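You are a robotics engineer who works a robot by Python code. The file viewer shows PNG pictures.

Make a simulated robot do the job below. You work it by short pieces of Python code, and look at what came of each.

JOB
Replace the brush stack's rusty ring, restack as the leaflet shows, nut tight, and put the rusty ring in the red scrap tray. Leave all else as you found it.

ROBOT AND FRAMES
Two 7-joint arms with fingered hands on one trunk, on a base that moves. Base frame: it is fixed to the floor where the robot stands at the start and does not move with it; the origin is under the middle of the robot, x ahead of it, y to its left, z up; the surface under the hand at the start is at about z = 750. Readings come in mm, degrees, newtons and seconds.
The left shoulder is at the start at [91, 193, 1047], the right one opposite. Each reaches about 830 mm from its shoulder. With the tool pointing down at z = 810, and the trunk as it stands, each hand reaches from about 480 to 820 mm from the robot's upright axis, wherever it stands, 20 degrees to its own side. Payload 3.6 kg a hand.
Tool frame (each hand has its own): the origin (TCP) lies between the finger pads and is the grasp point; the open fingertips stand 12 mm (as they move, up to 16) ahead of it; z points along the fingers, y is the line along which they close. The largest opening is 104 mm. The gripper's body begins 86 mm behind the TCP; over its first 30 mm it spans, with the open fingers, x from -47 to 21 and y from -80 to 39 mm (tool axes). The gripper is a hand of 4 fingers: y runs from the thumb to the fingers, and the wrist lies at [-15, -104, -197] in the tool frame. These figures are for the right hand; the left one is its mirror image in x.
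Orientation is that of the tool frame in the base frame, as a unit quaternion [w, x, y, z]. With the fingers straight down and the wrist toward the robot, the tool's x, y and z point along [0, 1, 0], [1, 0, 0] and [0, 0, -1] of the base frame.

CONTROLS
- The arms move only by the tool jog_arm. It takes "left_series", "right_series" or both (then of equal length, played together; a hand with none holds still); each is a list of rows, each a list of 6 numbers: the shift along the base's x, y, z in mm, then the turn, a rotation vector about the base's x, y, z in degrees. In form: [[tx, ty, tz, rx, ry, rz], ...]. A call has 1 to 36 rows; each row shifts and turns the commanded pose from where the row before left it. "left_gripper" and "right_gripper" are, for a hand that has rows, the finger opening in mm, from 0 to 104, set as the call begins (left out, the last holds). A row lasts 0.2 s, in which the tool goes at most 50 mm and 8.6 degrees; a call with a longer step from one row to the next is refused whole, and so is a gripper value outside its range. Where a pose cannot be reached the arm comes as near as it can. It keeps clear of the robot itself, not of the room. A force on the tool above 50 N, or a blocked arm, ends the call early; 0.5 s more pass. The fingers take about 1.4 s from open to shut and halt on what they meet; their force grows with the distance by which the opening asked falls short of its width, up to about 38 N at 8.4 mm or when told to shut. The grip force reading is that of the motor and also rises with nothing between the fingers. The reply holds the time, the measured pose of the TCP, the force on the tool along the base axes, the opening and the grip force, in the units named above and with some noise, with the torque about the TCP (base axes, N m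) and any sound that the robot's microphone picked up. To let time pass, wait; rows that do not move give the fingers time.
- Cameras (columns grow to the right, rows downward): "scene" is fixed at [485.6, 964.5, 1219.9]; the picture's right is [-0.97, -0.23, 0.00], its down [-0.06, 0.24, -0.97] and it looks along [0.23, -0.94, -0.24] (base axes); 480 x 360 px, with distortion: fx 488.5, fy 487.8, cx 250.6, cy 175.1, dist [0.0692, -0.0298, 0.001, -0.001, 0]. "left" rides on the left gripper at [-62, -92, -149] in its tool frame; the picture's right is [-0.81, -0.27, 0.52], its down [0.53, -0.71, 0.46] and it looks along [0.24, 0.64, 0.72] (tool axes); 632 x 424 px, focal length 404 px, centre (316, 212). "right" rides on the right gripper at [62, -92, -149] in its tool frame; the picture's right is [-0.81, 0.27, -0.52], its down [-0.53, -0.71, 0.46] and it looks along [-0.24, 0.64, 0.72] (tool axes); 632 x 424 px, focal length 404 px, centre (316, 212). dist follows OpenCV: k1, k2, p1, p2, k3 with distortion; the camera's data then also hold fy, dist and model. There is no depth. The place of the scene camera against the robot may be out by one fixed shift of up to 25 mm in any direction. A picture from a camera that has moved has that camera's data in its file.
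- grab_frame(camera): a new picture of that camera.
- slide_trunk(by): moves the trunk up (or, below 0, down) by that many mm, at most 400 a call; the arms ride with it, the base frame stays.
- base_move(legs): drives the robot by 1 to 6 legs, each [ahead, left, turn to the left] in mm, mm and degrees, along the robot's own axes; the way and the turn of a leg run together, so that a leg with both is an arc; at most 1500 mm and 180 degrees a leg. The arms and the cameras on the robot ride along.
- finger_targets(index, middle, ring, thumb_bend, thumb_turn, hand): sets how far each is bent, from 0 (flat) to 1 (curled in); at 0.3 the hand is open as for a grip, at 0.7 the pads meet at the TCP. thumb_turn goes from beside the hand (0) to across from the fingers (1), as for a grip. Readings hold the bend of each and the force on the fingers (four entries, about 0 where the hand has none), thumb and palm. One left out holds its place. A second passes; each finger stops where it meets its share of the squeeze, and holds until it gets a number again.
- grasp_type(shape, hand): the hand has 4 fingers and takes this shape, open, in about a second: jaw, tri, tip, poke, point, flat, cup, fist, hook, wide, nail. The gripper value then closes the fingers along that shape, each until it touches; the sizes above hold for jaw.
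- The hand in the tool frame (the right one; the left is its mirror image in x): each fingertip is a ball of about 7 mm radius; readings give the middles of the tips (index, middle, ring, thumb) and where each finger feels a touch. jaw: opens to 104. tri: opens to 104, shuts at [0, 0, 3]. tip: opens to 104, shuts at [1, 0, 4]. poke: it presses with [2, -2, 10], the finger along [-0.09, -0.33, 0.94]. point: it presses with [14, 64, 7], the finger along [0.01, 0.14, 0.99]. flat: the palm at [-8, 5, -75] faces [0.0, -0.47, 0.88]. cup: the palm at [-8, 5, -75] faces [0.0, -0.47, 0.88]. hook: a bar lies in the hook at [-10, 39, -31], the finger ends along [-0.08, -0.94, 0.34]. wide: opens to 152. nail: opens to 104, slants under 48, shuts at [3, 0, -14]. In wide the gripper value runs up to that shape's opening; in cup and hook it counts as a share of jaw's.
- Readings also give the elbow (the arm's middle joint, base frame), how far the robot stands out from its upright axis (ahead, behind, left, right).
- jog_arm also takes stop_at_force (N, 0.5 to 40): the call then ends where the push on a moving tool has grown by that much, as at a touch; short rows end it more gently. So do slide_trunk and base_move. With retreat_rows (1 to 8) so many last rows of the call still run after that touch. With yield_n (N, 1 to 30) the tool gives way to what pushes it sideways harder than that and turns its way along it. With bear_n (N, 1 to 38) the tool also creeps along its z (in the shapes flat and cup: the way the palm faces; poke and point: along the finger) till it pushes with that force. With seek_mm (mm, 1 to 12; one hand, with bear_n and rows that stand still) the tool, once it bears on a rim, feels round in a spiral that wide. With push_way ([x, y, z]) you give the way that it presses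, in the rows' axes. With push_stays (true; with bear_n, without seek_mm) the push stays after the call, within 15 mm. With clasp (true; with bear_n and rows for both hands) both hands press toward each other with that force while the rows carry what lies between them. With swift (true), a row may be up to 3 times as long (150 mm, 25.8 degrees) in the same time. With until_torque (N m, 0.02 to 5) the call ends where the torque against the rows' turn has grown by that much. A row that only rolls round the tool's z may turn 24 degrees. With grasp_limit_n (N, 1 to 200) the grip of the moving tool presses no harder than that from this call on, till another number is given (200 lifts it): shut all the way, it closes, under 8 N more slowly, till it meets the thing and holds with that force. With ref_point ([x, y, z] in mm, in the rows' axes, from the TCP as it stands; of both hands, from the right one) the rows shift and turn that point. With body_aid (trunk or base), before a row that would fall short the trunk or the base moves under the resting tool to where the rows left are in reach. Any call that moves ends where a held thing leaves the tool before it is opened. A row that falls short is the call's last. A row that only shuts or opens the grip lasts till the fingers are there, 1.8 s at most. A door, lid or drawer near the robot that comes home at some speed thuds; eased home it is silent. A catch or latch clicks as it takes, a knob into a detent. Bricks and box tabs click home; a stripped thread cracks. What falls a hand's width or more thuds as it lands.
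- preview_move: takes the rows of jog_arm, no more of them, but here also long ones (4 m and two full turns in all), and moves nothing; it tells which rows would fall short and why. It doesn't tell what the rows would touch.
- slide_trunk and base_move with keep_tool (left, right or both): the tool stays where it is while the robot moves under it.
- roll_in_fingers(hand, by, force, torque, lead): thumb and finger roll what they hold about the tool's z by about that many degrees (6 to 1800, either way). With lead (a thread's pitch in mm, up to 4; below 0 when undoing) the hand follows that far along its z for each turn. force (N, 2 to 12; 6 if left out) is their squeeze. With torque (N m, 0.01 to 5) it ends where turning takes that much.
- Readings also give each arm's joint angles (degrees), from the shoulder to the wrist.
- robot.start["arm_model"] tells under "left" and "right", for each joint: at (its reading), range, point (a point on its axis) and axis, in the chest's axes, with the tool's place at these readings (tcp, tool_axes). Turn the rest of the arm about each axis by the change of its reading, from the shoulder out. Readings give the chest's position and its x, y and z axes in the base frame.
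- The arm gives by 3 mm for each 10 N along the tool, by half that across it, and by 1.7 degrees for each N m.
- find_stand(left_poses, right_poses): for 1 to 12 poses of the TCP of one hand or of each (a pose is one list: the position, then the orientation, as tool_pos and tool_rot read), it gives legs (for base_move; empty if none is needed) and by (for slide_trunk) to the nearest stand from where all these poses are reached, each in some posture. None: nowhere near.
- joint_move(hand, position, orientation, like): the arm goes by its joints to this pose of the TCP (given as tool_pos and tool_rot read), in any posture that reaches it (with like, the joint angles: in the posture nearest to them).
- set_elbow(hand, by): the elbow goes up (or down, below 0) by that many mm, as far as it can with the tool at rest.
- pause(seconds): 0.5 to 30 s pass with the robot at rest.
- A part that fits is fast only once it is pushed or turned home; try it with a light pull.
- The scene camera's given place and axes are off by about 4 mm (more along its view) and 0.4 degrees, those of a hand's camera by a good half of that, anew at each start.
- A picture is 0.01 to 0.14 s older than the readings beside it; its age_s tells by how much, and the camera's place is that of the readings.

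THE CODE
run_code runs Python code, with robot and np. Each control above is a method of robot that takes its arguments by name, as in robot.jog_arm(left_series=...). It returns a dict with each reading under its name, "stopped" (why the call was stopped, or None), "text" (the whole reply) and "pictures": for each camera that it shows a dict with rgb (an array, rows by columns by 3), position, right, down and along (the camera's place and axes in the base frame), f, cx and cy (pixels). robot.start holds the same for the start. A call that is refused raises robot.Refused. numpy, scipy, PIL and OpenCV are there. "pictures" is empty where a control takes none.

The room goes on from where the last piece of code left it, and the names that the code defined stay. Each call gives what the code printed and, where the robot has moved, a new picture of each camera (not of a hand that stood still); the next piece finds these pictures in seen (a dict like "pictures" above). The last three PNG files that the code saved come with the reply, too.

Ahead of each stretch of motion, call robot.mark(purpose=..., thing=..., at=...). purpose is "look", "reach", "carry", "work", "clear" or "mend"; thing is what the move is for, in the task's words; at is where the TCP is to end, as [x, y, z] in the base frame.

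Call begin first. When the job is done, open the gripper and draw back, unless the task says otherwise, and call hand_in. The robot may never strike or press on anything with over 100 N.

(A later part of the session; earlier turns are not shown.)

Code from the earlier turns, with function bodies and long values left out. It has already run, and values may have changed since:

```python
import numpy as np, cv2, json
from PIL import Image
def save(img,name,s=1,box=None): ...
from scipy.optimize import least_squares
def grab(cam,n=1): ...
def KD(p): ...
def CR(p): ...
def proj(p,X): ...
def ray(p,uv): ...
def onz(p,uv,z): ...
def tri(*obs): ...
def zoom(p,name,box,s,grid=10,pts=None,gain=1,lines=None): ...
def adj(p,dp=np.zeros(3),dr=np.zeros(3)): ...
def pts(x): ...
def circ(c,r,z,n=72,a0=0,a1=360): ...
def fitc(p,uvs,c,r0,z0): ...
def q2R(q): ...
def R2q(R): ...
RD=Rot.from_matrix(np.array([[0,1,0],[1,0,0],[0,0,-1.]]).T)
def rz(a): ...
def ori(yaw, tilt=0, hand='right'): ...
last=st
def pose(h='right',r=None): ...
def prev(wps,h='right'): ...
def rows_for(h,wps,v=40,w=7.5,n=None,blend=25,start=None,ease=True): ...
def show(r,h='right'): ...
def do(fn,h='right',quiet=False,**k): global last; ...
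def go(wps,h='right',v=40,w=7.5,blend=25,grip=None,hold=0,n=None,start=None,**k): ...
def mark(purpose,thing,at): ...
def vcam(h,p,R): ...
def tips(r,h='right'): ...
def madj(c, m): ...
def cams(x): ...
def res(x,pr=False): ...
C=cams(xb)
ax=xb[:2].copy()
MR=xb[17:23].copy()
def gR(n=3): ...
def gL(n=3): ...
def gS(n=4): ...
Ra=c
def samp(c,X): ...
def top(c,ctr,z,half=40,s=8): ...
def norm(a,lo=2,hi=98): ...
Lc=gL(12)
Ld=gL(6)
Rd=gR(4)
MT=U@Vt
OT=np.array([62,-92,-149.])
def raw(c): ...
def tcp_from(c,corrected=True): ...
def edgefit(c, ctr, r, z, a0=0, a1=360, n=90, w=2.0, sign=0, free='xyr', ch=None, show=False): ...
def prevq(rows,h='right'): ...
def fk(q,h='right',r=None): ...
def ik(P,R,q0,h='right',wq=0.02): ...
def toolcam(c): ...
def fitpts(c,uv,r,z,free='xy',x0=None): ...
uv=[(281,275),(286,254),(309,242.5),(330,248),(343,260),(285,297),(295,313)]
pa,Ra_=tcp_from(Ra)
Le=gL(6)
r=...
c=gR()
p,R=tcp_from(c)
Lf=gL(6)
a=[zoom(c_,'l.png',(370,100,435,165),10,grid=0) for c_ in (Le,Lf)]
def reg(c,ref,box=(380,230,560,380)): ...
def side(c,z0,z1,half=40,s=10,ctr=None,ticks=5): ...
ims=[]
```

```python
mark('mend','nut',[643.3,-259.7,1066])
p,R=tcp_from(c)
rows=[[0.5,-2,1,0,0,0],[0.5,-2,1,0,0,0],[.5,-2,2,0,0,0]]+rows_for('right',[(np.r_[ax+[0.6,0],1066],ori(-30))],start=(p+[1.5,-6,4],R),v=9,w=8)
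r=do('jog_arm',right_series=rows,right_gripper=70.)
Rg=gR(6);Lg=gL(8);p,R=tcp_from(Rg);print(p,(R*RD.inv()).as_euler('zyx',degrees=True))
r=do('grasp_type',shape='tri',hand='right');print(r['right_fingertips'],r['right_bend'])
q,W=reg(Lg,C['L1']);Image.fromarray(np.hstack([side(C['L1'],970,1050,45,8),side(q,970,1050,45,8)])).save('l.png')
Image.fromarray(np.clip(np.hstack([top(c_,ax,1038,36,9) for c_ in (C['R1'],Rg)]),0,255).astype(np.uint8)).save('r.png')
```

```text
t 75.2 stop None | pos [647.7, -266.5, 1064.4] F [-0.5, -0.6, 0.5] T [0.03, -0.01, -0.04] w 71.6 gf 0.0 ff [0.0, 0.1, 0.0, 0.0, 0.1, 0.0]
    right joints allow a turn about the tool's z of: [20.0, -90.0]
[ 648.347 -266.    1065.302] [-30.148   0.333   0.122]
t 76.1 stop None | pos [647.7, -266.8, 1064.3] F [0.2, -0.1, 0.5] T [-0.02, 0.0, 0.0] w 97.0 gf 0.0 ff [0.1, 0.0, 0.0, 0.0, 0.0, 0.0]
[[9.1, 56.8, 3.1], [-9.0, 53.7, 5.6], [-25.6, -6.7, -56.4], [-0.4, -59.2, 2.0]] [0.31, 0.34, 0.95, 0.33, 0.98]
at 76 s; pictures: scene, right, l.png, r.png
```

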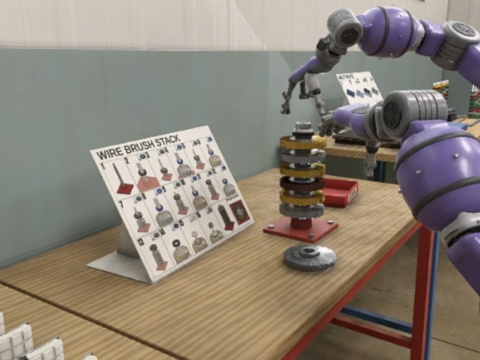

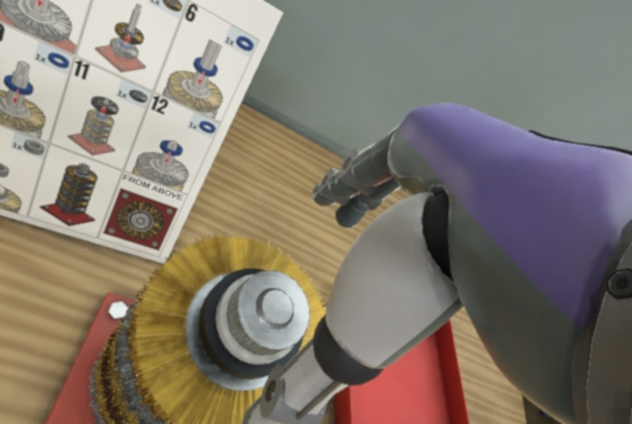

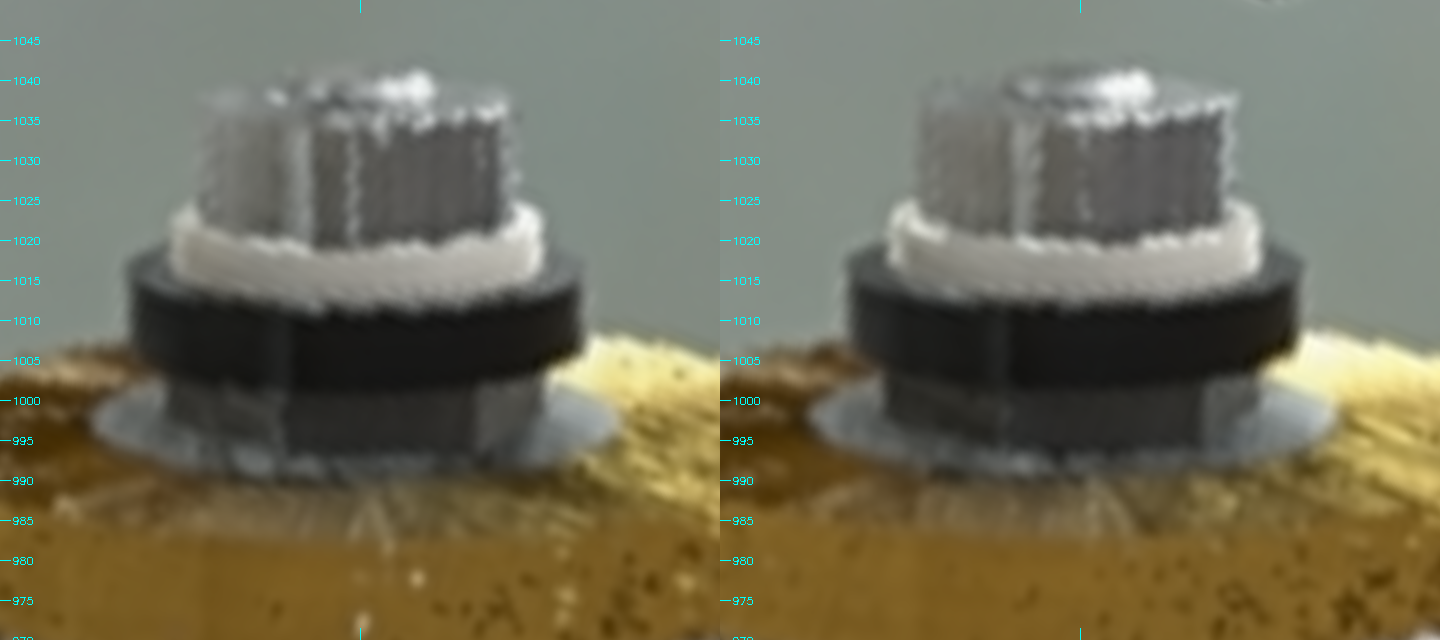

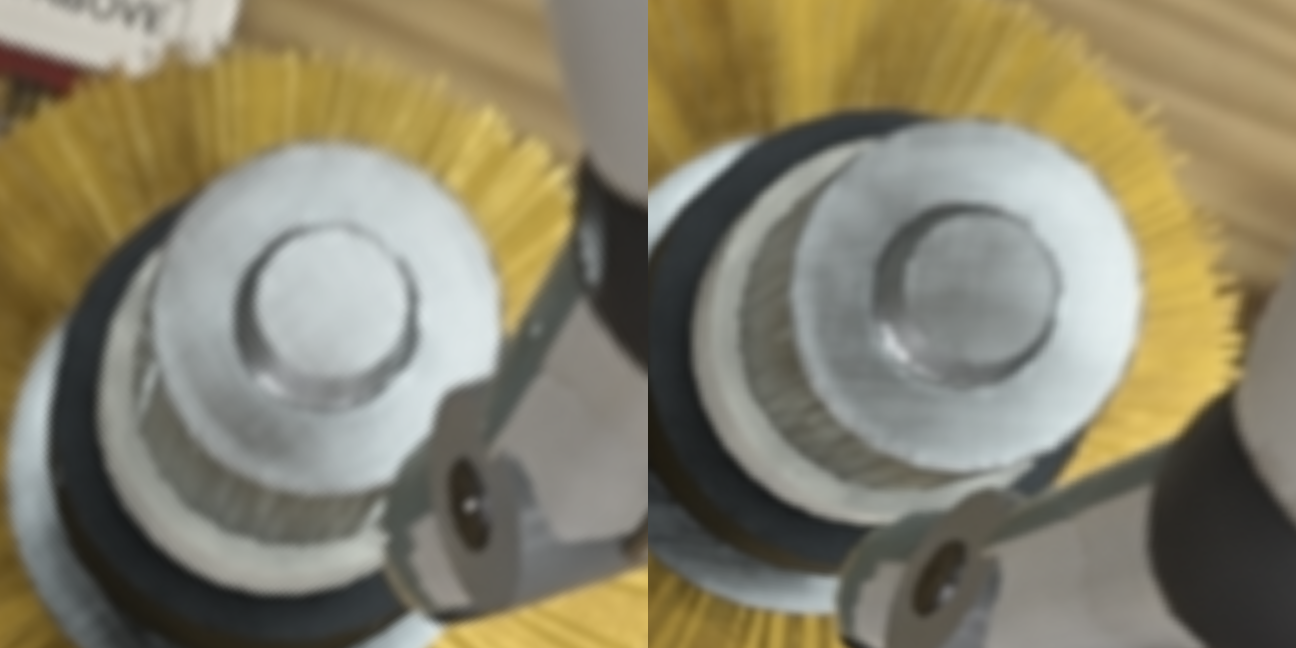

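```python
c=gR(4);p,R=tcp_from(c)
e,uv=edgefit(c,ax+[1.5,0],19.3,1038,a0=-130,a1=50,w=2.5,free='xyr');print(e)
zoom(c,'r.png',(200,250,340,390),5,pts=uv)
rel=e[:3]-p;print(rel)
```

```text
[ 645.899 -258.474 1038.      19.701    0.136]
[ -2.453   7.78  -27.171]
at 76 s; pictures: r.png
```

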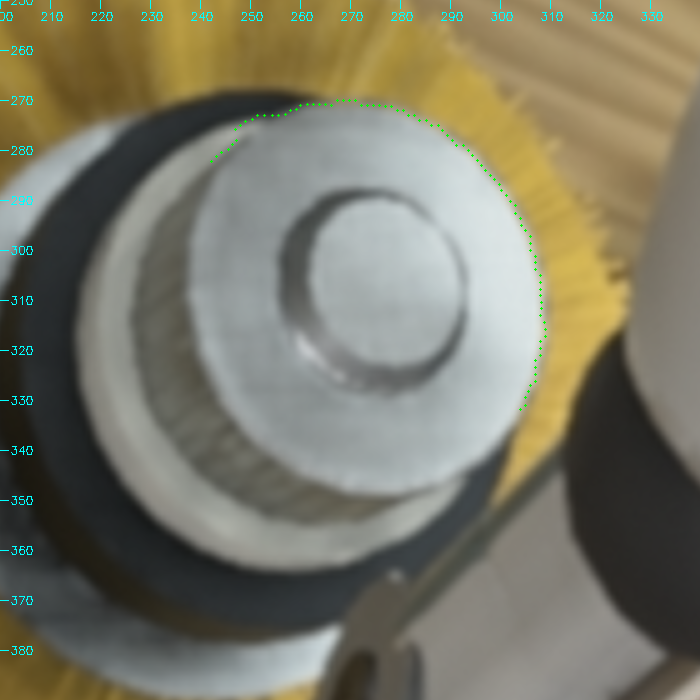

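```python
mark('reach','nut',[644,-259.3,1035.5])
tgt=p+[rel[0],rel[1],0];tgt[2]=1035.8
r=go([(tgt+[0,0,14],ori(-30)),(tgt,ori(-30),8)],v=12,blend=8,grip=54,start=(p,R))
print(r['right_fingertips'])
r=do('jog_arm',right_series=[[0]*6]*4,right_gripper=0.,grasp_limit_n=200);print(r.get('right_touch'),r['right_fingertips'])
Lh=gL(6);q,W=reg(Lh,C['L1']);Image.fromarray(side(q,1000,1070,50,9)).save('l.png')
```

```text
t 77.9 stop None | pos [646.4, -258.8, 1035.8] F [0.1, -0.4, -0.3] T [0.03, 0.02, 0.04] w 54.7 gf 0.2 ff [0.0, 0.1, 0.0, 0.1, 0.0, 0.0]
    right joints allow a turn about the tool's z of: [20.0, -100.0]
[[9.0, 34.3, 4.0], [-7.6, 34.0, 4.1], [-25.6, -6.7, -56.4], [0.1, -34.6, 2.6]]
t 79.9 stop None | pos [646.5, -258.8, 1035.5] F [-0.2, -0.2, 0.6] T [0.0, 0.0, 0.04] w 27.6 gf 26.8 ff [13.0, 12.0, 0.1, 0.1, 25.1, 0.1]
    right joints allow a turn about the tool's z of: [20.0, -100.0]
[[6.9, 17.8, 4.2], [-8.1, 21.0, 4.4], None, [0.1, -16.4, 2.9]] [[8.9, 21.9, 3.3], [-9.7, 23.1, 3.6], [-25.3, -6.6, -63.1], [-0.4, -22.7, 2.8]]
at 80 s; pictures: scene, right, l.png
```

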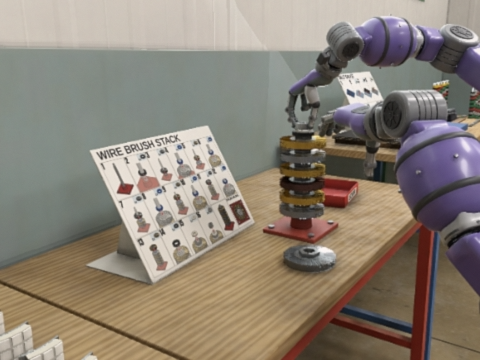

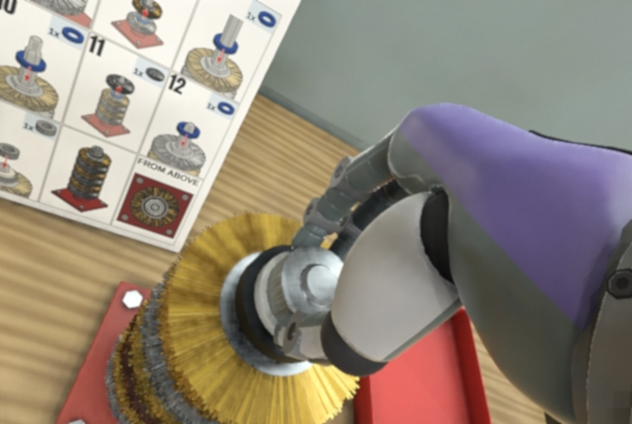

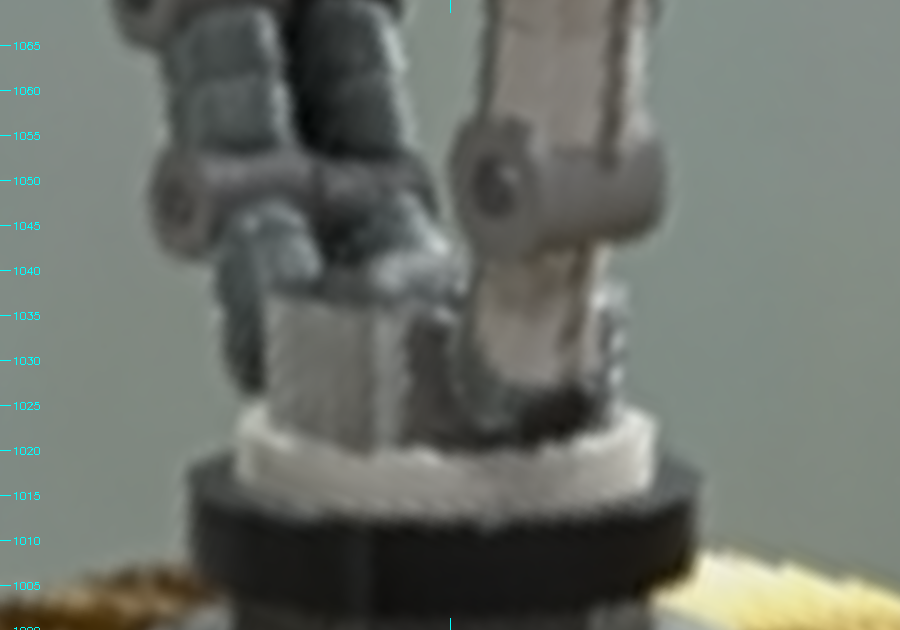

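```python
mark('work','nut',[644,-259.3,1036])
RR=[gR(6)];LL=[gL(6)]
for k in range(3):
    r=do('jog_arm',right_series=[[0,0,0.015,0,0,2.]]*5+[[0]*6],until_torque=1.0);print(r.get('right_touch'),r['right_fingertips'])
    RR.append(gR(6));LL.append(gL(6))
    if r['stopped'] or np.hypot(*r['right_force'][:2])>8: break
Image.fromarray(np.hstack([zoom(c_,'r.png',(255,235,345,335),4.2,grid=0,gain=1.2) for c_ in RR])).save('r.png')
```

```text
t 81.2 stop None | pos [645.1, -259.7, 1034.5] F [-1.5, -0.8, -0.3] T [-0.03, -0.02, -0.2] w 26.3 gf 38.0 ff [16.5, 16.4, 0.0, 0.0, 36.0, 0.2]
    right joints allow a turn about the tool's z of: [30.0, -90.0]
[[9.7, 18.0, 4.2], [-10.0, 20.4, 3.9], None, [2.5, -17.6, 2.8]] [[9.9, 20.5, 4.8], [-10.5, 23.8, 3.1], [-24.5, -3.3, -65.6], [5.0, -20.8, 2.1]]
t 82.5 stop None | pos [645.6, -258.4, 1035.1] F [-0.8, 2.7, 1.0] T [-0.05, -0.03, -0.28] w 25.4 gf 38.1 ff [14.4, 20.6, 0.1, 0.0, 35.3, 0.0]
    right joints allow a turn about the tool's z of: [40.0, -80.0]
[[8.5, 15.5, 2.3], [-9.1, 20.0, 3.1], None, [2.6, -17.2, 2.4]] [[9.9, 18.5, 2.5], [-10.8, 23.2, 3.6], [-24.5, -3.3, -65.6], [3.9, -21.6, 1.9]]
t 84.1 stop None | pos [644.0, -250.4, 1035.5] F [-2.0, 14.7, 0.1] T [0.01, -0.12, -0.18] w 24.8 gf 38.3 ff [11.5, 20.1, 0.0, 0.0, 33.3, 0.1]
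    right joints allow a turn about the tool's z of: [50.0, -70.0]
[[5.4, 11.1, 2.2], [-8.6, 19.8, 2.4], None, [-0.5, -15.2, 2.3]] [[9.3, 12.1, 2.8], [-8.3, 24.9, 3.0], [-24.5, -3.3, -65.6], [0.1, -19.4, 1.8]]
at 84 s; pictures: scene, right, r.png
```

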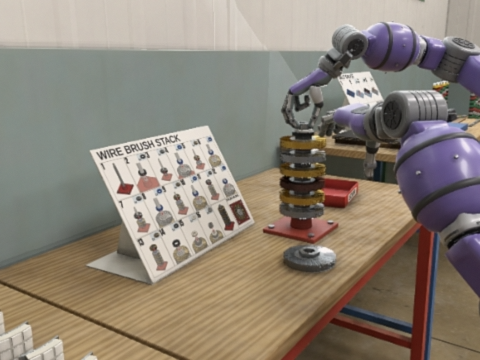

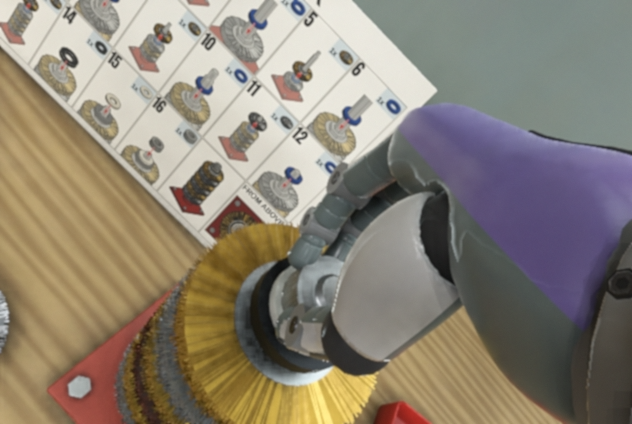

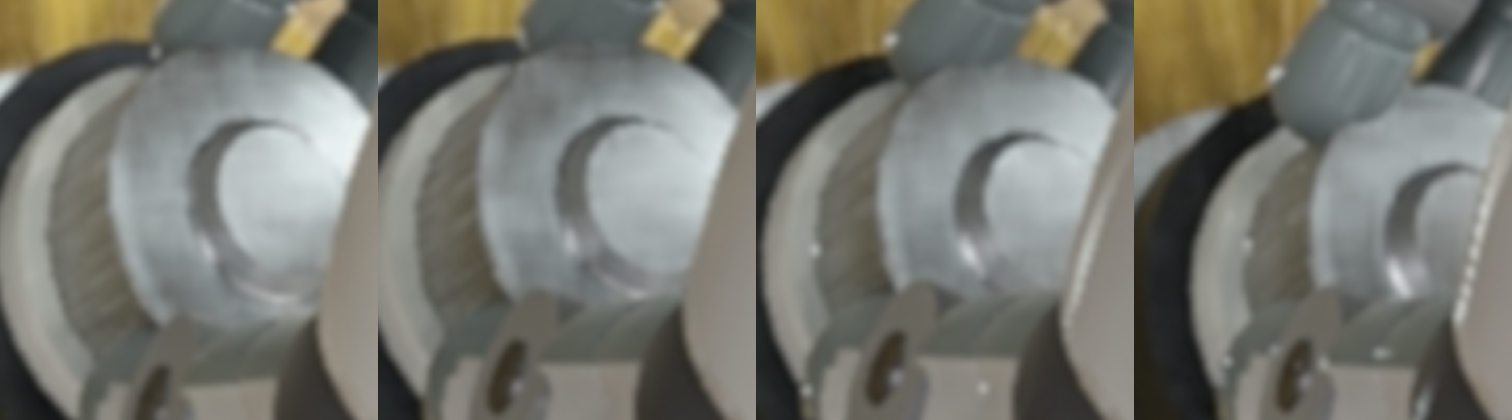

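```python
def enh(c,ctr,z,half=22,s=10,k=16):
    t=top(c,ctr,z,half,s).mean(2);t=np.log(t+10);t=t-cv2.GaussianBlur(t,(0,0),12);return np.clip(128+t*k*170,0,255).astype(np.uint8)
cs=[C['R1'],Rd,Rg]+[RR[0],RR[1],RR[2]]
o=[enh(c_,ax+[1.5,.5],1038.5,24) for c_ in cs]
Image.fromarray(np.vstack([np.hstack(o[:3]),np.hstack(o[3:])])).save('r.png')
ims=[]
for c_ in [C['L1'],Lg]+LL:
    q,W=reg(c_,C['L1']);ims.append(side(q,1010,1046,26,9))
Image.fromarray(np.vstack([np.hstack(ims[:3]),np.hstack(ims[3:])])).save('l.png')
print(last['text'])
```

```text
clock: 84.1
left_tool_pos: [514.6, 52.5, 1030.6]
left_tool_rot: [0.325, 0.887, 0.327, -0.002]
left_force: [0.0, 0.9, 1.1]
left_ft_torque: [0.01, 0.04, -0.01]
left_grip_width: 103.8
left_gripper_force: 0.0
left_shape: jaw
left_bend: [0.3, 0.3, 0.3, 0.3, 0.97]
left_finger forces: [0.1, 0.1, 0.1, 0.0, 0.0, 0.1]
left_fingertips: [[-6.2, 58.4, 3.2], [11.0, 59.2, 4.8], [27.9, 60.3, -0.1], [1.0, -59.3, 2.6]]
left_joint angles: [87.2, 43.1, -24.0, 121.5, 80.2, -61.1, 14.3]
left_elbow: [291.2, 399.3, 923.4]
right_tool_pos: [644.0, -250.4, 1035.5]
right_tool_rot: [0.0, 0.708, 0.706, 0.002]
right_force: [-2.0, 14.7, 0.1]
right_ft_torque: [0.01, -0.12, -0.18]
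right_grip_width: 24.8
right_gripper_force: 38.3
right_shape: tri
right_bend: [0.68, 0.58, 1.0, 0.58, 1.0]
right_finger forces: [11.5, 20.1, 0.0, 0.0, 33.3, 0.1]
right_fingertips: [[9.3, 12.1, 2.8], [-8.3, 24.9, 3.0], [-24.5, -3.3, -65.6], [0.1, -19.4, 1.8]]
right_touch: [[5.4, 11.1, 2.2], [-8.6, 19.8, 2.4], -, [-0.5, -15.2, 2.3]]
right_joint angles: [-15.6, 134.7, 63.5, 82.1, 95.3, -65.2, 35.6]
right_elbow: [282.8, -393.3, 1187.7]
right joints allow a turn about the tool's z of: [50.0, -70.0]
trunk travel left (down, up): [-275.0, 261.0]
robot x, y, heading: [1.9, 3.5, -0.1]
stands out: [705.0, 288.0, 476.0, 470.0]
chest position: [74.7, 1.2, 1059.4]
chest axes: [[0.8147, -0.0002, -0.5798], [-0.0006, 1.0, -0.0012], [0.5798, 0.0013, 0.8147]]
at 84 s; pictures: r.png, l.png
```

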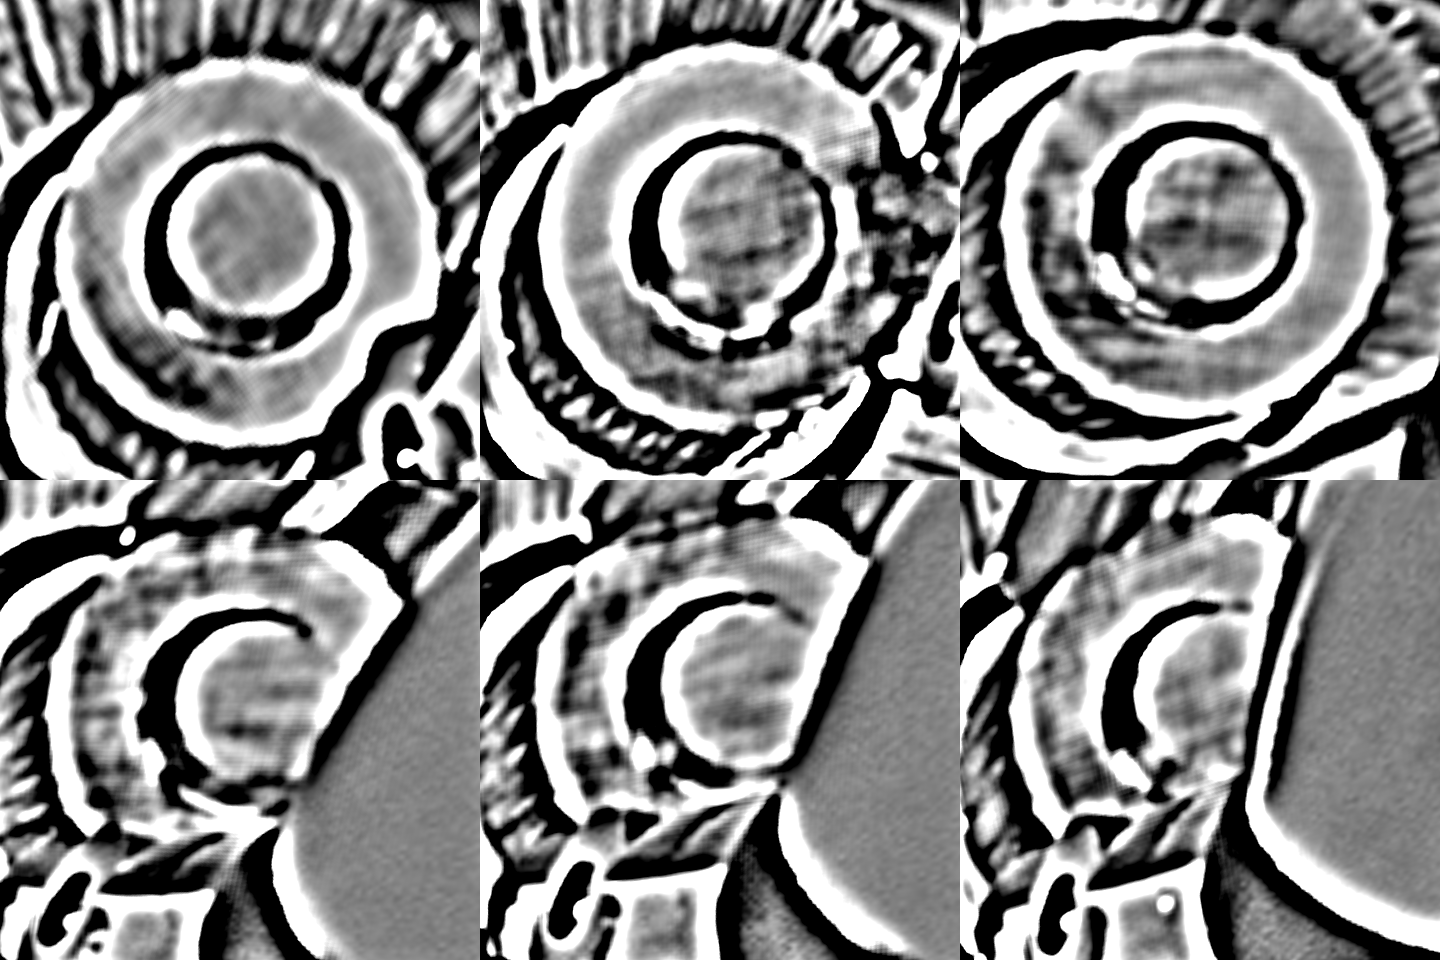

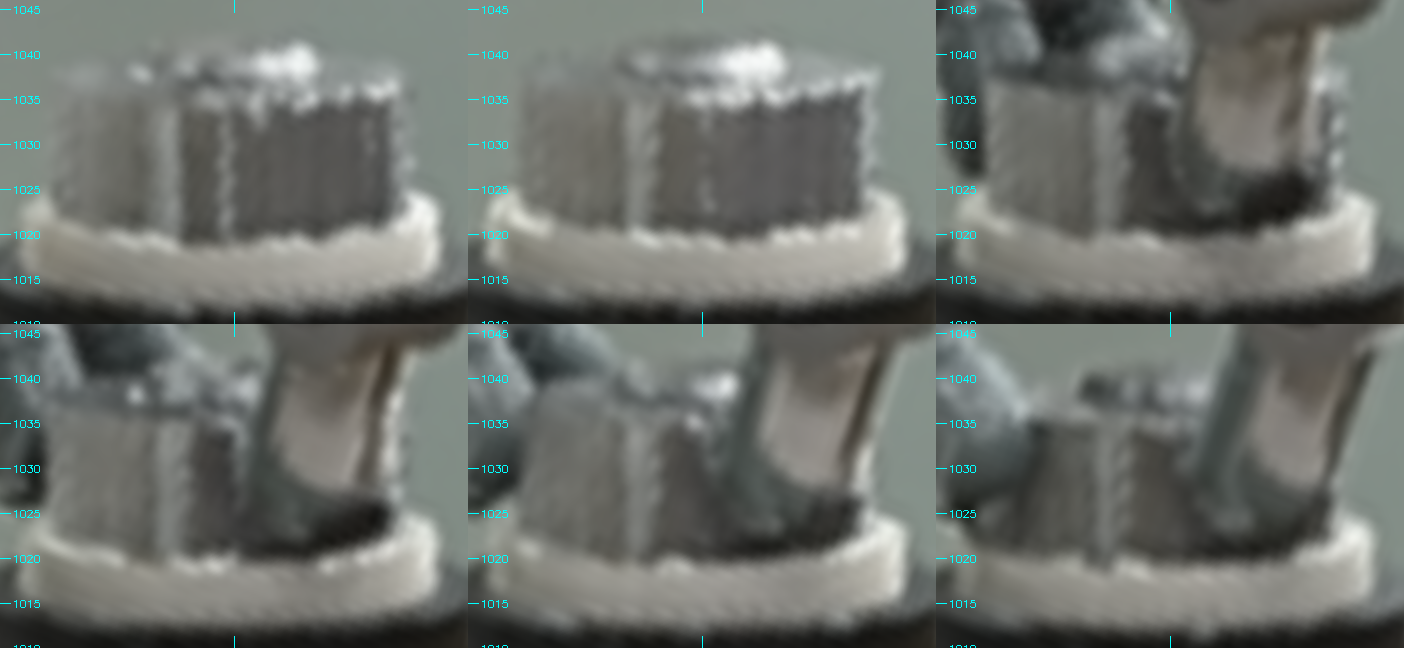

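```python
outs=[]
for nm,c_ in (('R1',C['R1']),('Rd',Rd),('Rg',Rg),('c',c)):
    e,uv=edgefit(c_,ax+[2,0.3],8.2,1040,w=1.8,sign=-1,free='xyr')
    d=e[:2]-c_['position'][:2];a=np.degrees(np.arctan2(d[1],d[0]))
    rng=(a-70,a+80) if nm!='Rd' else (a-10,a+95)
    e2,uv2=edgefit(c_,e[:2],19.7,1037.5,a0=rng[0],a1=rng[1],w=2,free='z')
    e3,uv3=edgefit(c_,e[:2],19.7,1022.5,a0=a+115,a1=a+190,w=2,sign=1,free='z')
    e4,uv4=edgefit(c_,e[:2],24,1017.5,a0=a+115,a1=a+190,w=2,sign=-1,free='z')
    print(nm,e,e2[2:],e3[2:],e4[2:])
    u=proj(c_,e[:3])[0].round().astype(int)
    outs.append(zoom(c_,'r.png',(u[0]-70,u[1]-50,u[0]+50,u[1]+60),5,grid=0,pts=np.vstack([uv,uv2,uv3,uv4])))
Image.fromarray(np.vstack([np.hstack(outs[:2]),np.hstack(outs[2:])])).save('r.png')
```

```text
R1 [ 643.877 -260.088 1040.       8.251    0.099] [1036.585   19.7      0.17 ] [1022.554   19.7      0.172] [1018.729   24.       0.222]
Rd [ 645.068 -260.762 1040.       8.29     0.11 ] [1037.006   19.7      0.142] [1022.87    19.7      0.138] [1019.243   24.       0.192]
Rg [ 646.105 -259.253 1040.       8.242    0.113] [1037.066   19.7      0.134] [1022.757   19.7      0.144] [1019.16    24.       0.219]
c [ 646.151 -259.347 1040.       8.258    0.083] [1036.823   19.7      0.149] [1022.566   19.7      0.104] [1018.865   24.       0.2  ]
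at 84 s; pictures: r.png
```

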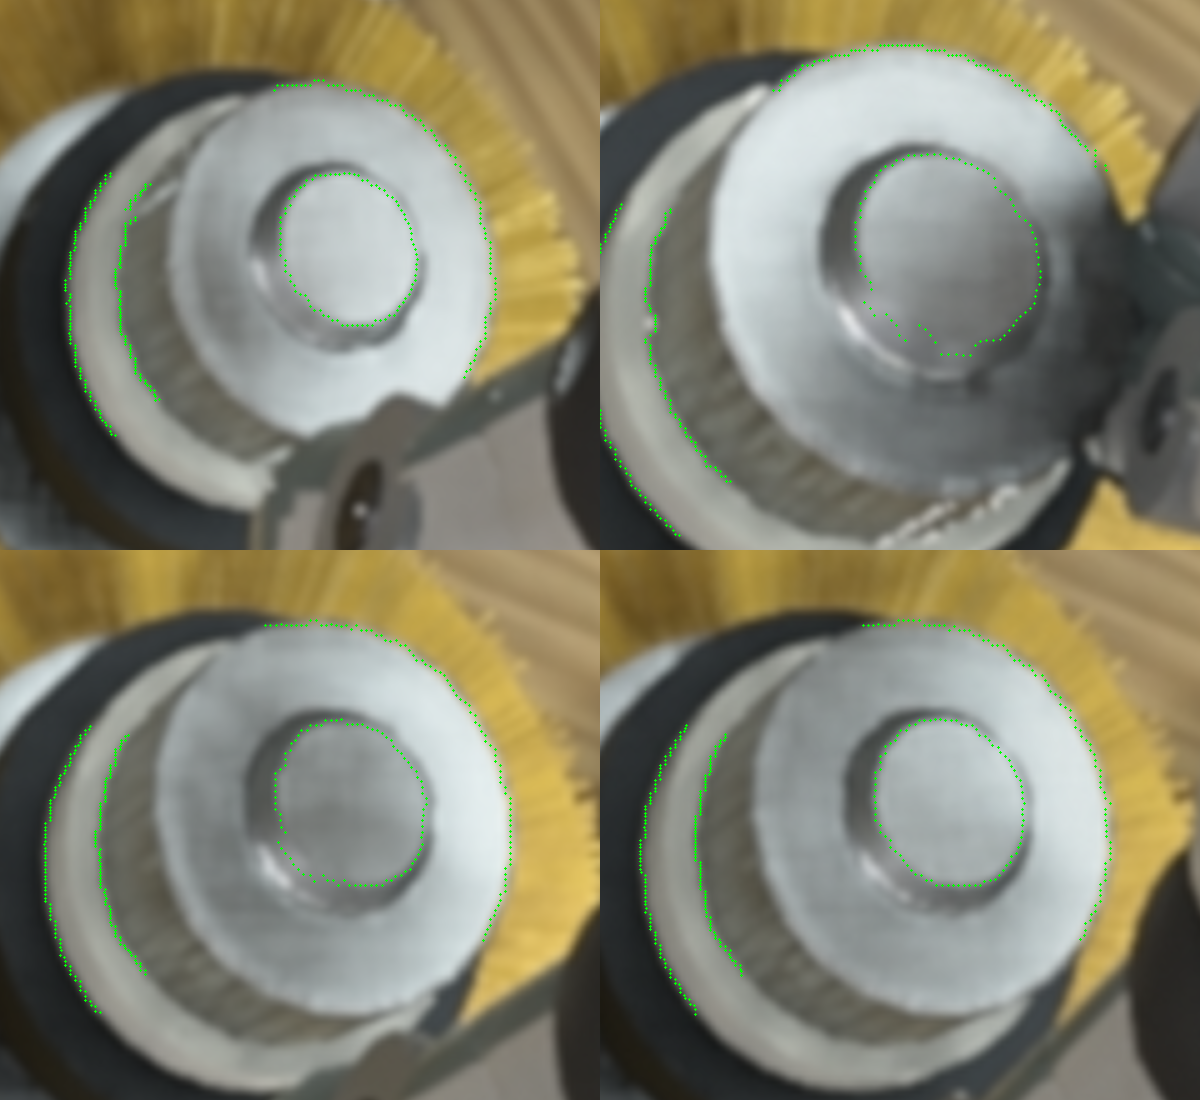

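```python
mark('mend','nut',[644,-259.3,1035])
r=do('jog_arm',right_series=[[0]*6]*2+[[0,0,-.2,0,0,-a] for a in (6,9,9,6)],right_gripper=52.);print(r['right_fingertips'])
c=gR(4);p,R=tcp_from(c)
def nutrel(c,ztop=1037,pr=True):
    p,R=tcp_from(c);a=(R*RD.inv()).as_euler('zyx',degrees=True)[0]
    e,uv=edgefit(c,p[:2],19.7,ztop,a0=a+15,a1=a+170,w=3,free='xy')
    if pr: print('nut fit',e,'tcp',p,'yaw',round(a,1),'rel tool',R.inv().apply(e[:3]-p))
    return e[:3]-p,uv
rel,uv=nutrel(c)
zoom(c,'r.png',(240,210,380,370),5,pts=uv)
```

```text
t 87.8 stop None | pos [646.1, -257.4, 1035.0] F [0.6, -0.1, -0.3] T [-0.01, -0.03, 0.01] w 52.5 gf 0.0 ff [0.0, 0.0, 0.0, 0.0, 0.0, 0.0]
    right joints allow a turn about the tool's z of: [20.0, -100.0]
[[9.0, 33.1, 3.2], [-8.4, 32.7, 3.7], [-25.2, -6.6, -55.9], [-0.8, -35.2, 3.0]]
nut fit [ 646.59  -260.315 1037.      19.7      0.228] tcp [ 646.729 -258.422 1035.871] yaw -30.4 rel tool [-1.693  0.837 -1.145]
at 88 s; pictures: scene, right, r.png
```

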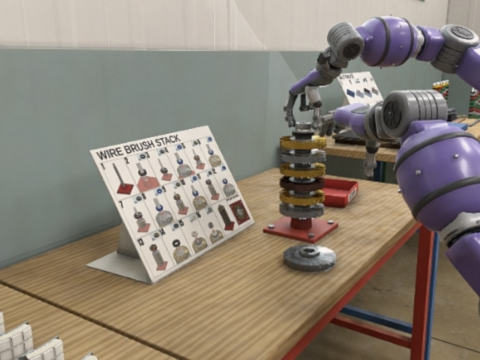

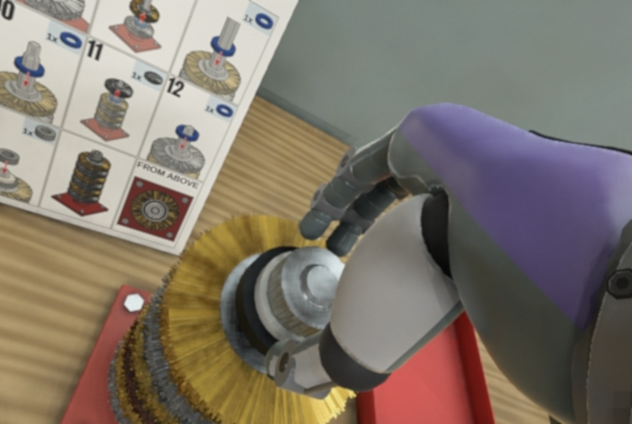

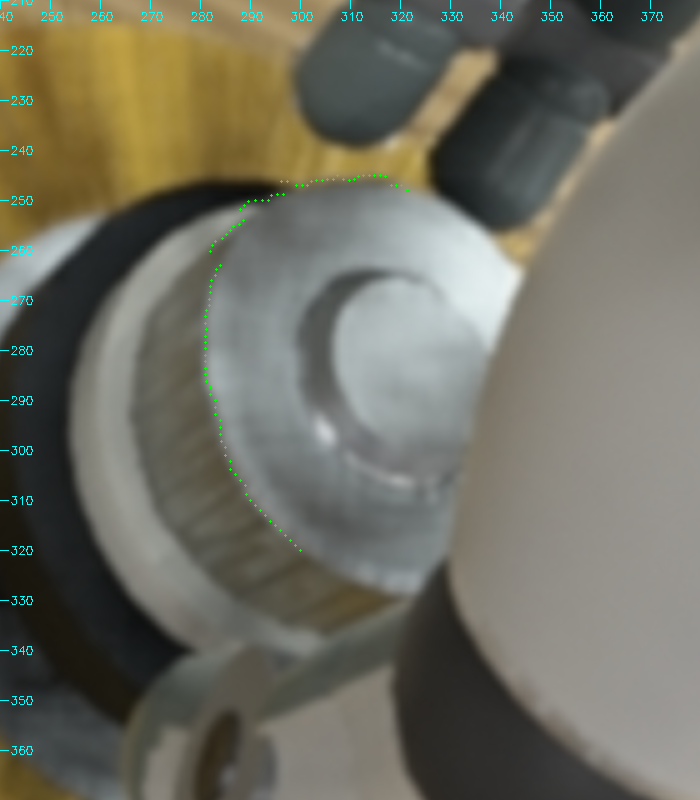

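```python
mark('work','nut',[644,-259.5,1034.3])
r=do('jog_arm',right_series=[[-1.1,-1.9,-1.5,0,0,0]],quiet=True)
r=do('jog_arm',right_series=[[0]*6]*3,right_gripper=27.);print(r.get('right_touch'),r['right_fingertips'])
RA=gR(6)
r=do('jog_arm',right_series=[[0,0,0.05,0,0,a] for a in (8,14,14,8)],until_torque=1.0);print(r.get('right_touch'),r['right_fingertips'])
RB=gR(6)
Image.fromarray(np.hstack([zoom(c_,'r.png',(245,230,345,345),7,grid=0,gain=1.2) for c_ in (RA,RB)])).save('r.png')
```

```text
t 89.9 stop None | pos [644.8, -259.4, 1033.5] F [2.1, -0.1, 1.1] T [-0.02, -0.06, -0.04] w 30.1 gf 9.4 ff [5.7, 6.0, 0.1, 0.0, 8.6, 0.1]
    right joints allow a turn about the tool's z of: [20.0, -100.0]
[[7.4, 19.1, 2.9], [-5.0, 22.7, 9.1], None, [-0.3, -18.0, 3.0]] [[9.4, 22.5, 4.9], [-8.2, 25.5, 5.0], [-24.7, -5.6, -64.8], [-0.6, -23.6, 3.1]]
t 91.2 stop None | pos [644.0, -254.2, 1033.8] F [-0.4, 10.4, 0.6] T [0.01, -0.05, -0.18] w 30.5 gf 13.9 ff [2.7, 8.8, 0.0, 0.0, 15.3, 0.0]
    right joints allow a turn about the tool's z of: [70.0, -50.0]
[[5.1, 14.5, 3.0], [-7.2, 21.5, 7.5], None, [3.3, -16.3, 1.9]] [[9.1, 18.3, 3.5], [-8.1, 24.7, 3.3], [-24.7, -4.0, -65.3], [7.2, -20.3, 1.7]]
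at 91 s; pictures: scene, right, r.png
```

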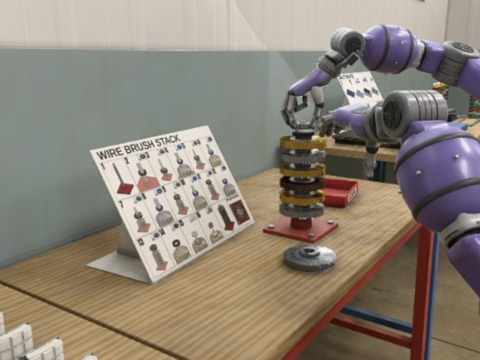

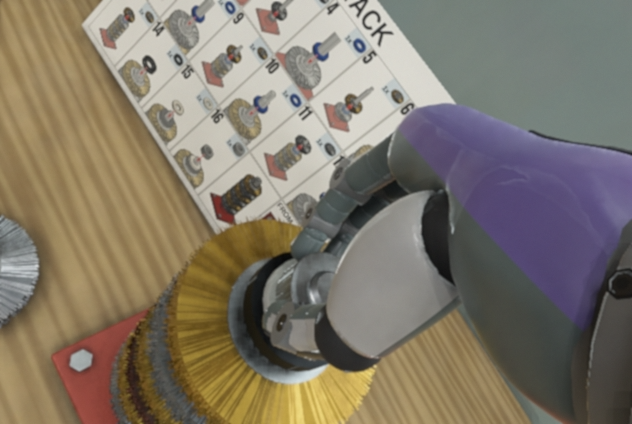

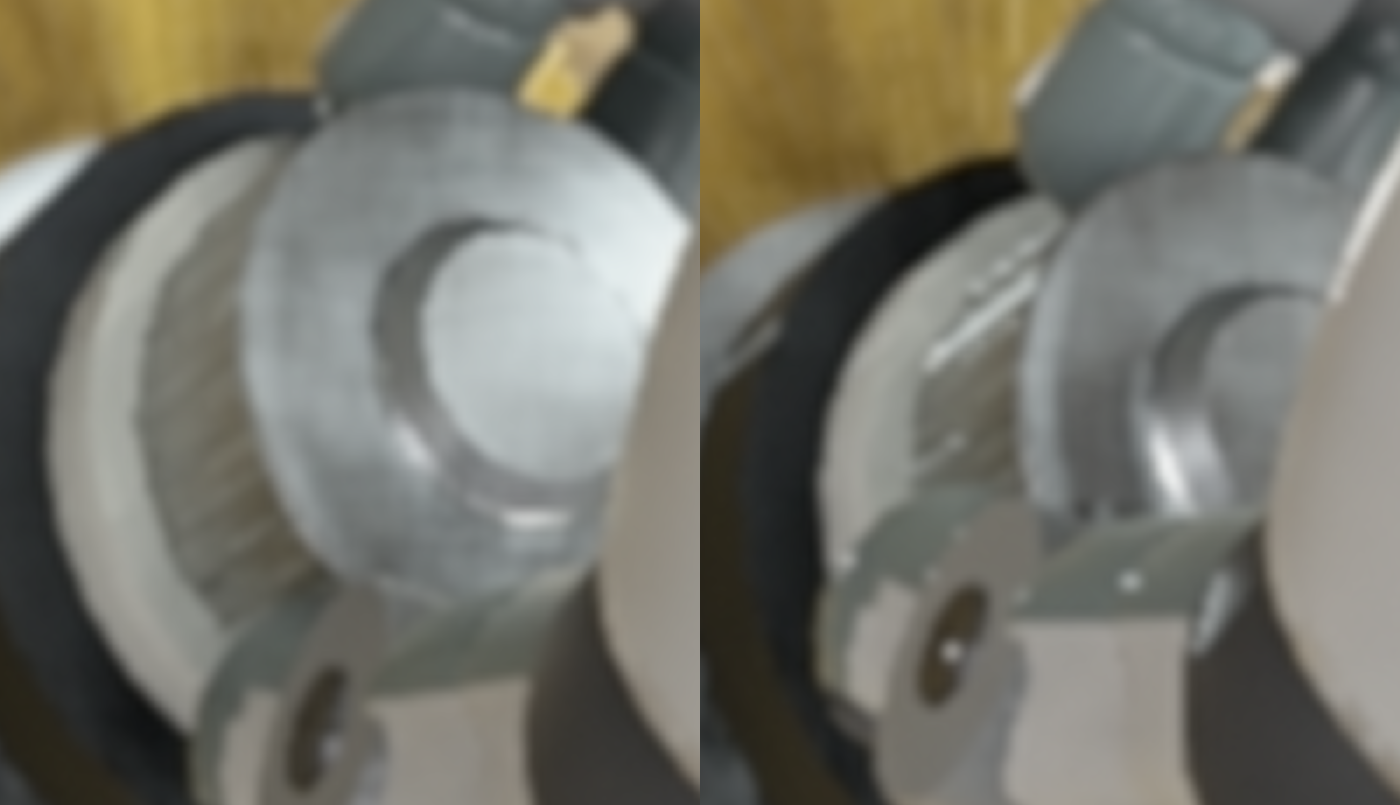

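```python
def unwrap(c,ctr,r,a0,a1,z0,z1,sa=8,sz=8):
    th=np.radians(np.arange(a0*sa,a1*sa)/sa);z=z1-np.arange(int((z1-z0)*sz))/sz
    X=np.stack([ctr[0]+r*np.cos(th)[None]+0*z[:,None],ctr[1]+r*np.sin(th)[None]+0*z[:,None],z[:,None]+0*th[None]],-1)
    return samp(c,X)
outs=[]
for nm,c_ in (('R1',C['R1']),('Ra',Ra),('Rd',Rd),('Rg',Rg),('RR0',RR[0]),('RR1',RR[1]),('RR2',RR[2]),('c',c),('RA',RA)):
    p_,R_=tcp_from(c_);a=(R_*RD.inv()).as_euler('zyx',degrees=True)[0]
    e,uv=edgefit(c_,ax+[2,0],19.7,1022.5,a0=a+80,a1=a+150,w=3,sign=1,free='x')
    e,uv=edgefit(c_,e[:2],19.7,1022.5,a0=a+80,a1=a+155,w=2,sign=1,free='xy')
    u=unwrap(c_,e[:2],19.7,50,200,1019,1036,9,7).mean(2)
    u=np.clip(128+(u-cv2.GaussianBlur(u,(0,0),25))*7,0,255).astype(np.uint8);u=np.ascontiguousarray(u);cv2.putText(u,nm,(5,20),0,.6,255,2);outs.append(u);print(nm,e)
Image.fromarray(np.vstack(outs)).save('r.png')
```

```text
R1 [ 643.906 -260.073 1022.5     19.7      0.18 ]
Ra [ 645.528 -259.539 1022.5     19.7      0.149]
Rd [ 645.221 -260.809 1022.5     19.7      0.106]
Rg [ 646.206 -259.343 1022.5     19.7      0.147]
RR0 [ 645.351 -260.029 1022.5     19.7      0.116]
RR1 [ 642.833 -259.704 1022.5     19.7      0.358]
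RR2 [ 646.255 -260.229 1022.5     19.7      0.153]
c [ 646.544 -260.054 1022.5     19.7      0.101]
RA [ 645.372 -259.631 1022.5     19.7      0.15 ]
at 91 s; pictures: r.png
```

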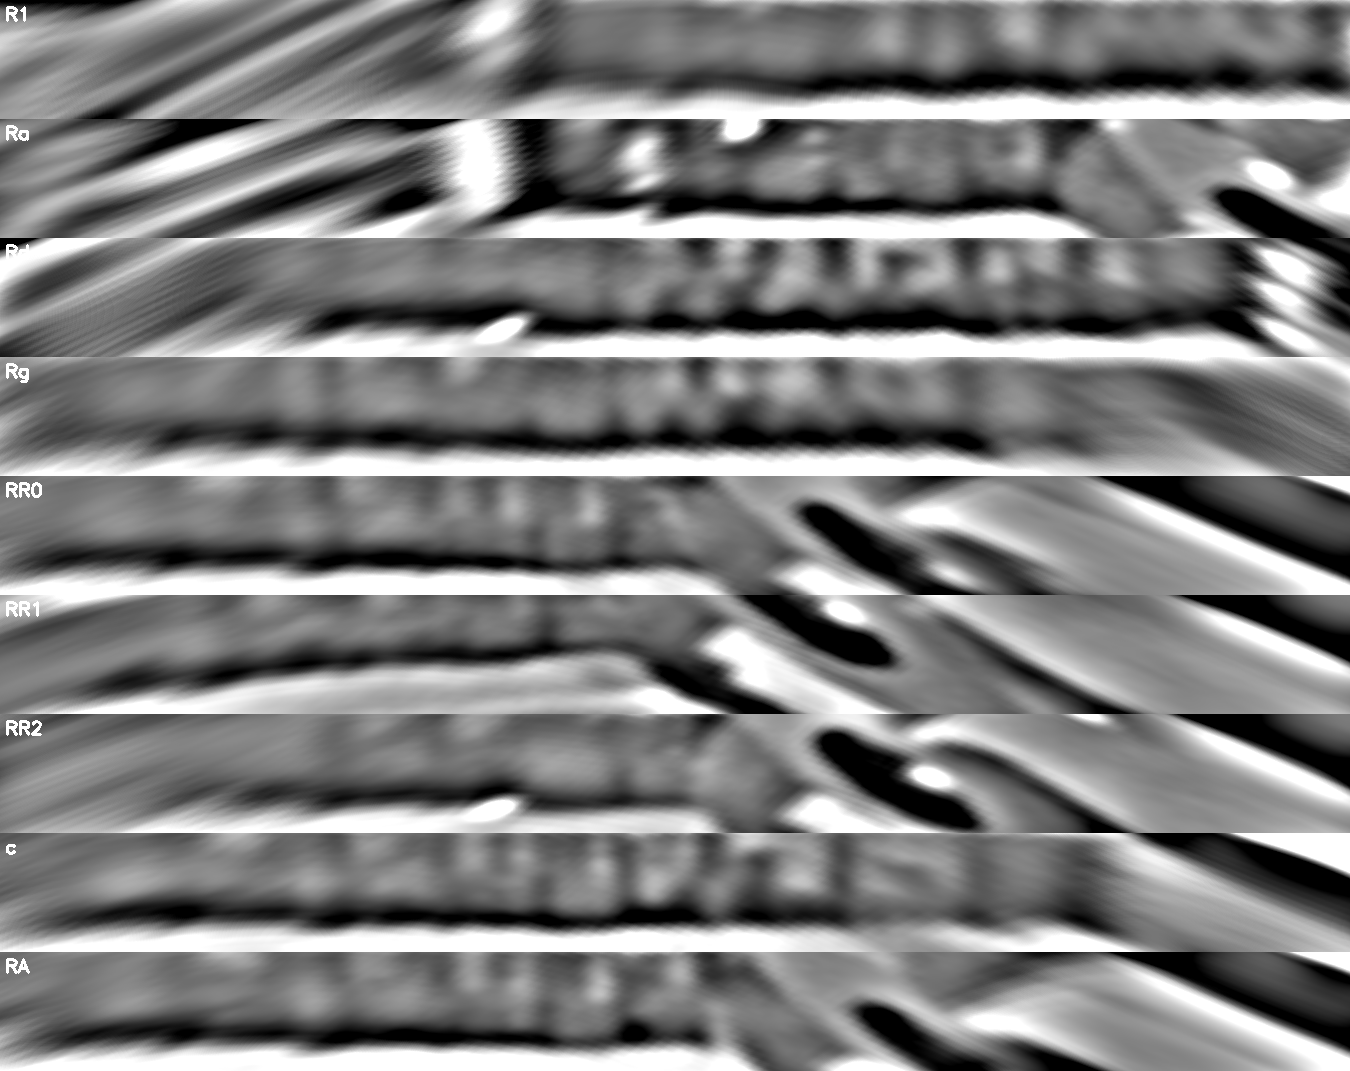

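```python
mark('mend','nut',[644,-260.5,1033.5])
r=do('jog_arm',right_series=[[0]*6]*2+[[-.1,-.2,-.1,0,0,-a] for a in (8,14,14,8)],right_gripper=50.);print(r['right_fingertips'])
c=gR(4);rel,uv=nutrel(c);cprev=c
mark('work','nut',[644,-260.5,1033.5])
r=do('jog_arm',right_series=[[0]*6]*7,right_gripper=17.);print(r.get('right_touch'),r['right_fingertips'])
```

```text
t 94.5 stop None | pos [643.1, -260.9, 1034.2] F [-0.1, 0.4, 0.3] T [0.02, 0.0, 0.01] w 50.1 gf 0.1 ff [0.1, 0.1, 0.0, 0.1, 0.0, 0.0]
    right joints allow a turn about the tool's z of: [20.0, -100.0]
[[8.3, 32.1, 4.3], [-9.1, 31.8, 4.2], [-25.3, -6.8, -55.4], [-0.3, -32.9, 3.0]]
nut fit [ 645.193 -260.785 1037.      19.7      0.248] tcp [ 642.917 -261.808 1034.994] yaw -30.4 rel tool [ 2.038  1.44  -2.006]
t 96.7 stop None | pos [644.4, -261.2, 1035.3] F [2.5, 1.3, -0.3] T [-0.12, -0.16, 0.06] w 26.4 gf 38.2 ff [19.2, 19.7, 0.0, 0.1, 36.5, 0.0]
    right joints allow a turn about the tool's z of: [20.0, -100.0]
[[5.9, 20.0, 3.6], [-5.2, 22.6, 11.9], None, [-0.4, -17.9, 3.1]] [[8.0, 22.4, 4.4], [-9.0, 24.2, 5.0], [-25.2, -5.5, -65.7], [0.4, -21.3, 2.6]]
at 97 s; pictures: scene, right
```

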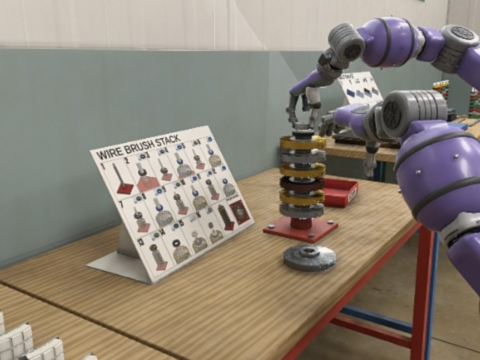

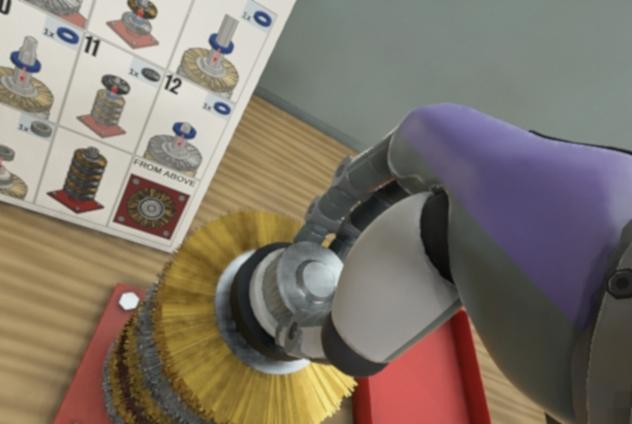

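```python
r=do('jog_arm',right_series=[[0,0,1.0,0,0,14],[0,0,.3,0,0,22],[0,0,.1,0,0,22],[0,0,.1,0,0,12]],until_torque=1.2);print(r.get('right_touch'),r['right_fingertips'],(pose()[1]*RD.inv()).as_euler('zyx',degrees=True))
RB=gR(6)
zoom(RB,'r.png',(235,220,365,365),6,grid=0,gain=1.2)
```

```text
t 97.9 stop None | pos [644.2, -262.2, 1034.9] F [1.2, -1.8, -1.1] T [0.01, -0.12, -0.14] w 17.0 gf 19.8 ff [39.2, 57.8, 0.0, 0.0, 26.0, 0.0]
    right joints allow a turn about the tool's z of: [90.0, -30.0]
[[11.4, 18.6, 6.2], [-12.8, 18.2, 7.4], None, [14.6, -9.2, 1.2]] [[11.3, 18.6, 3.6], [-14.2, 17.1, 3.6], [-25.9, -4.3, -66.4], [15.2, -8.9, -0.3]] [39.433  0.055  0.153]
at 98 s; pictures: scene, right, r.png
```

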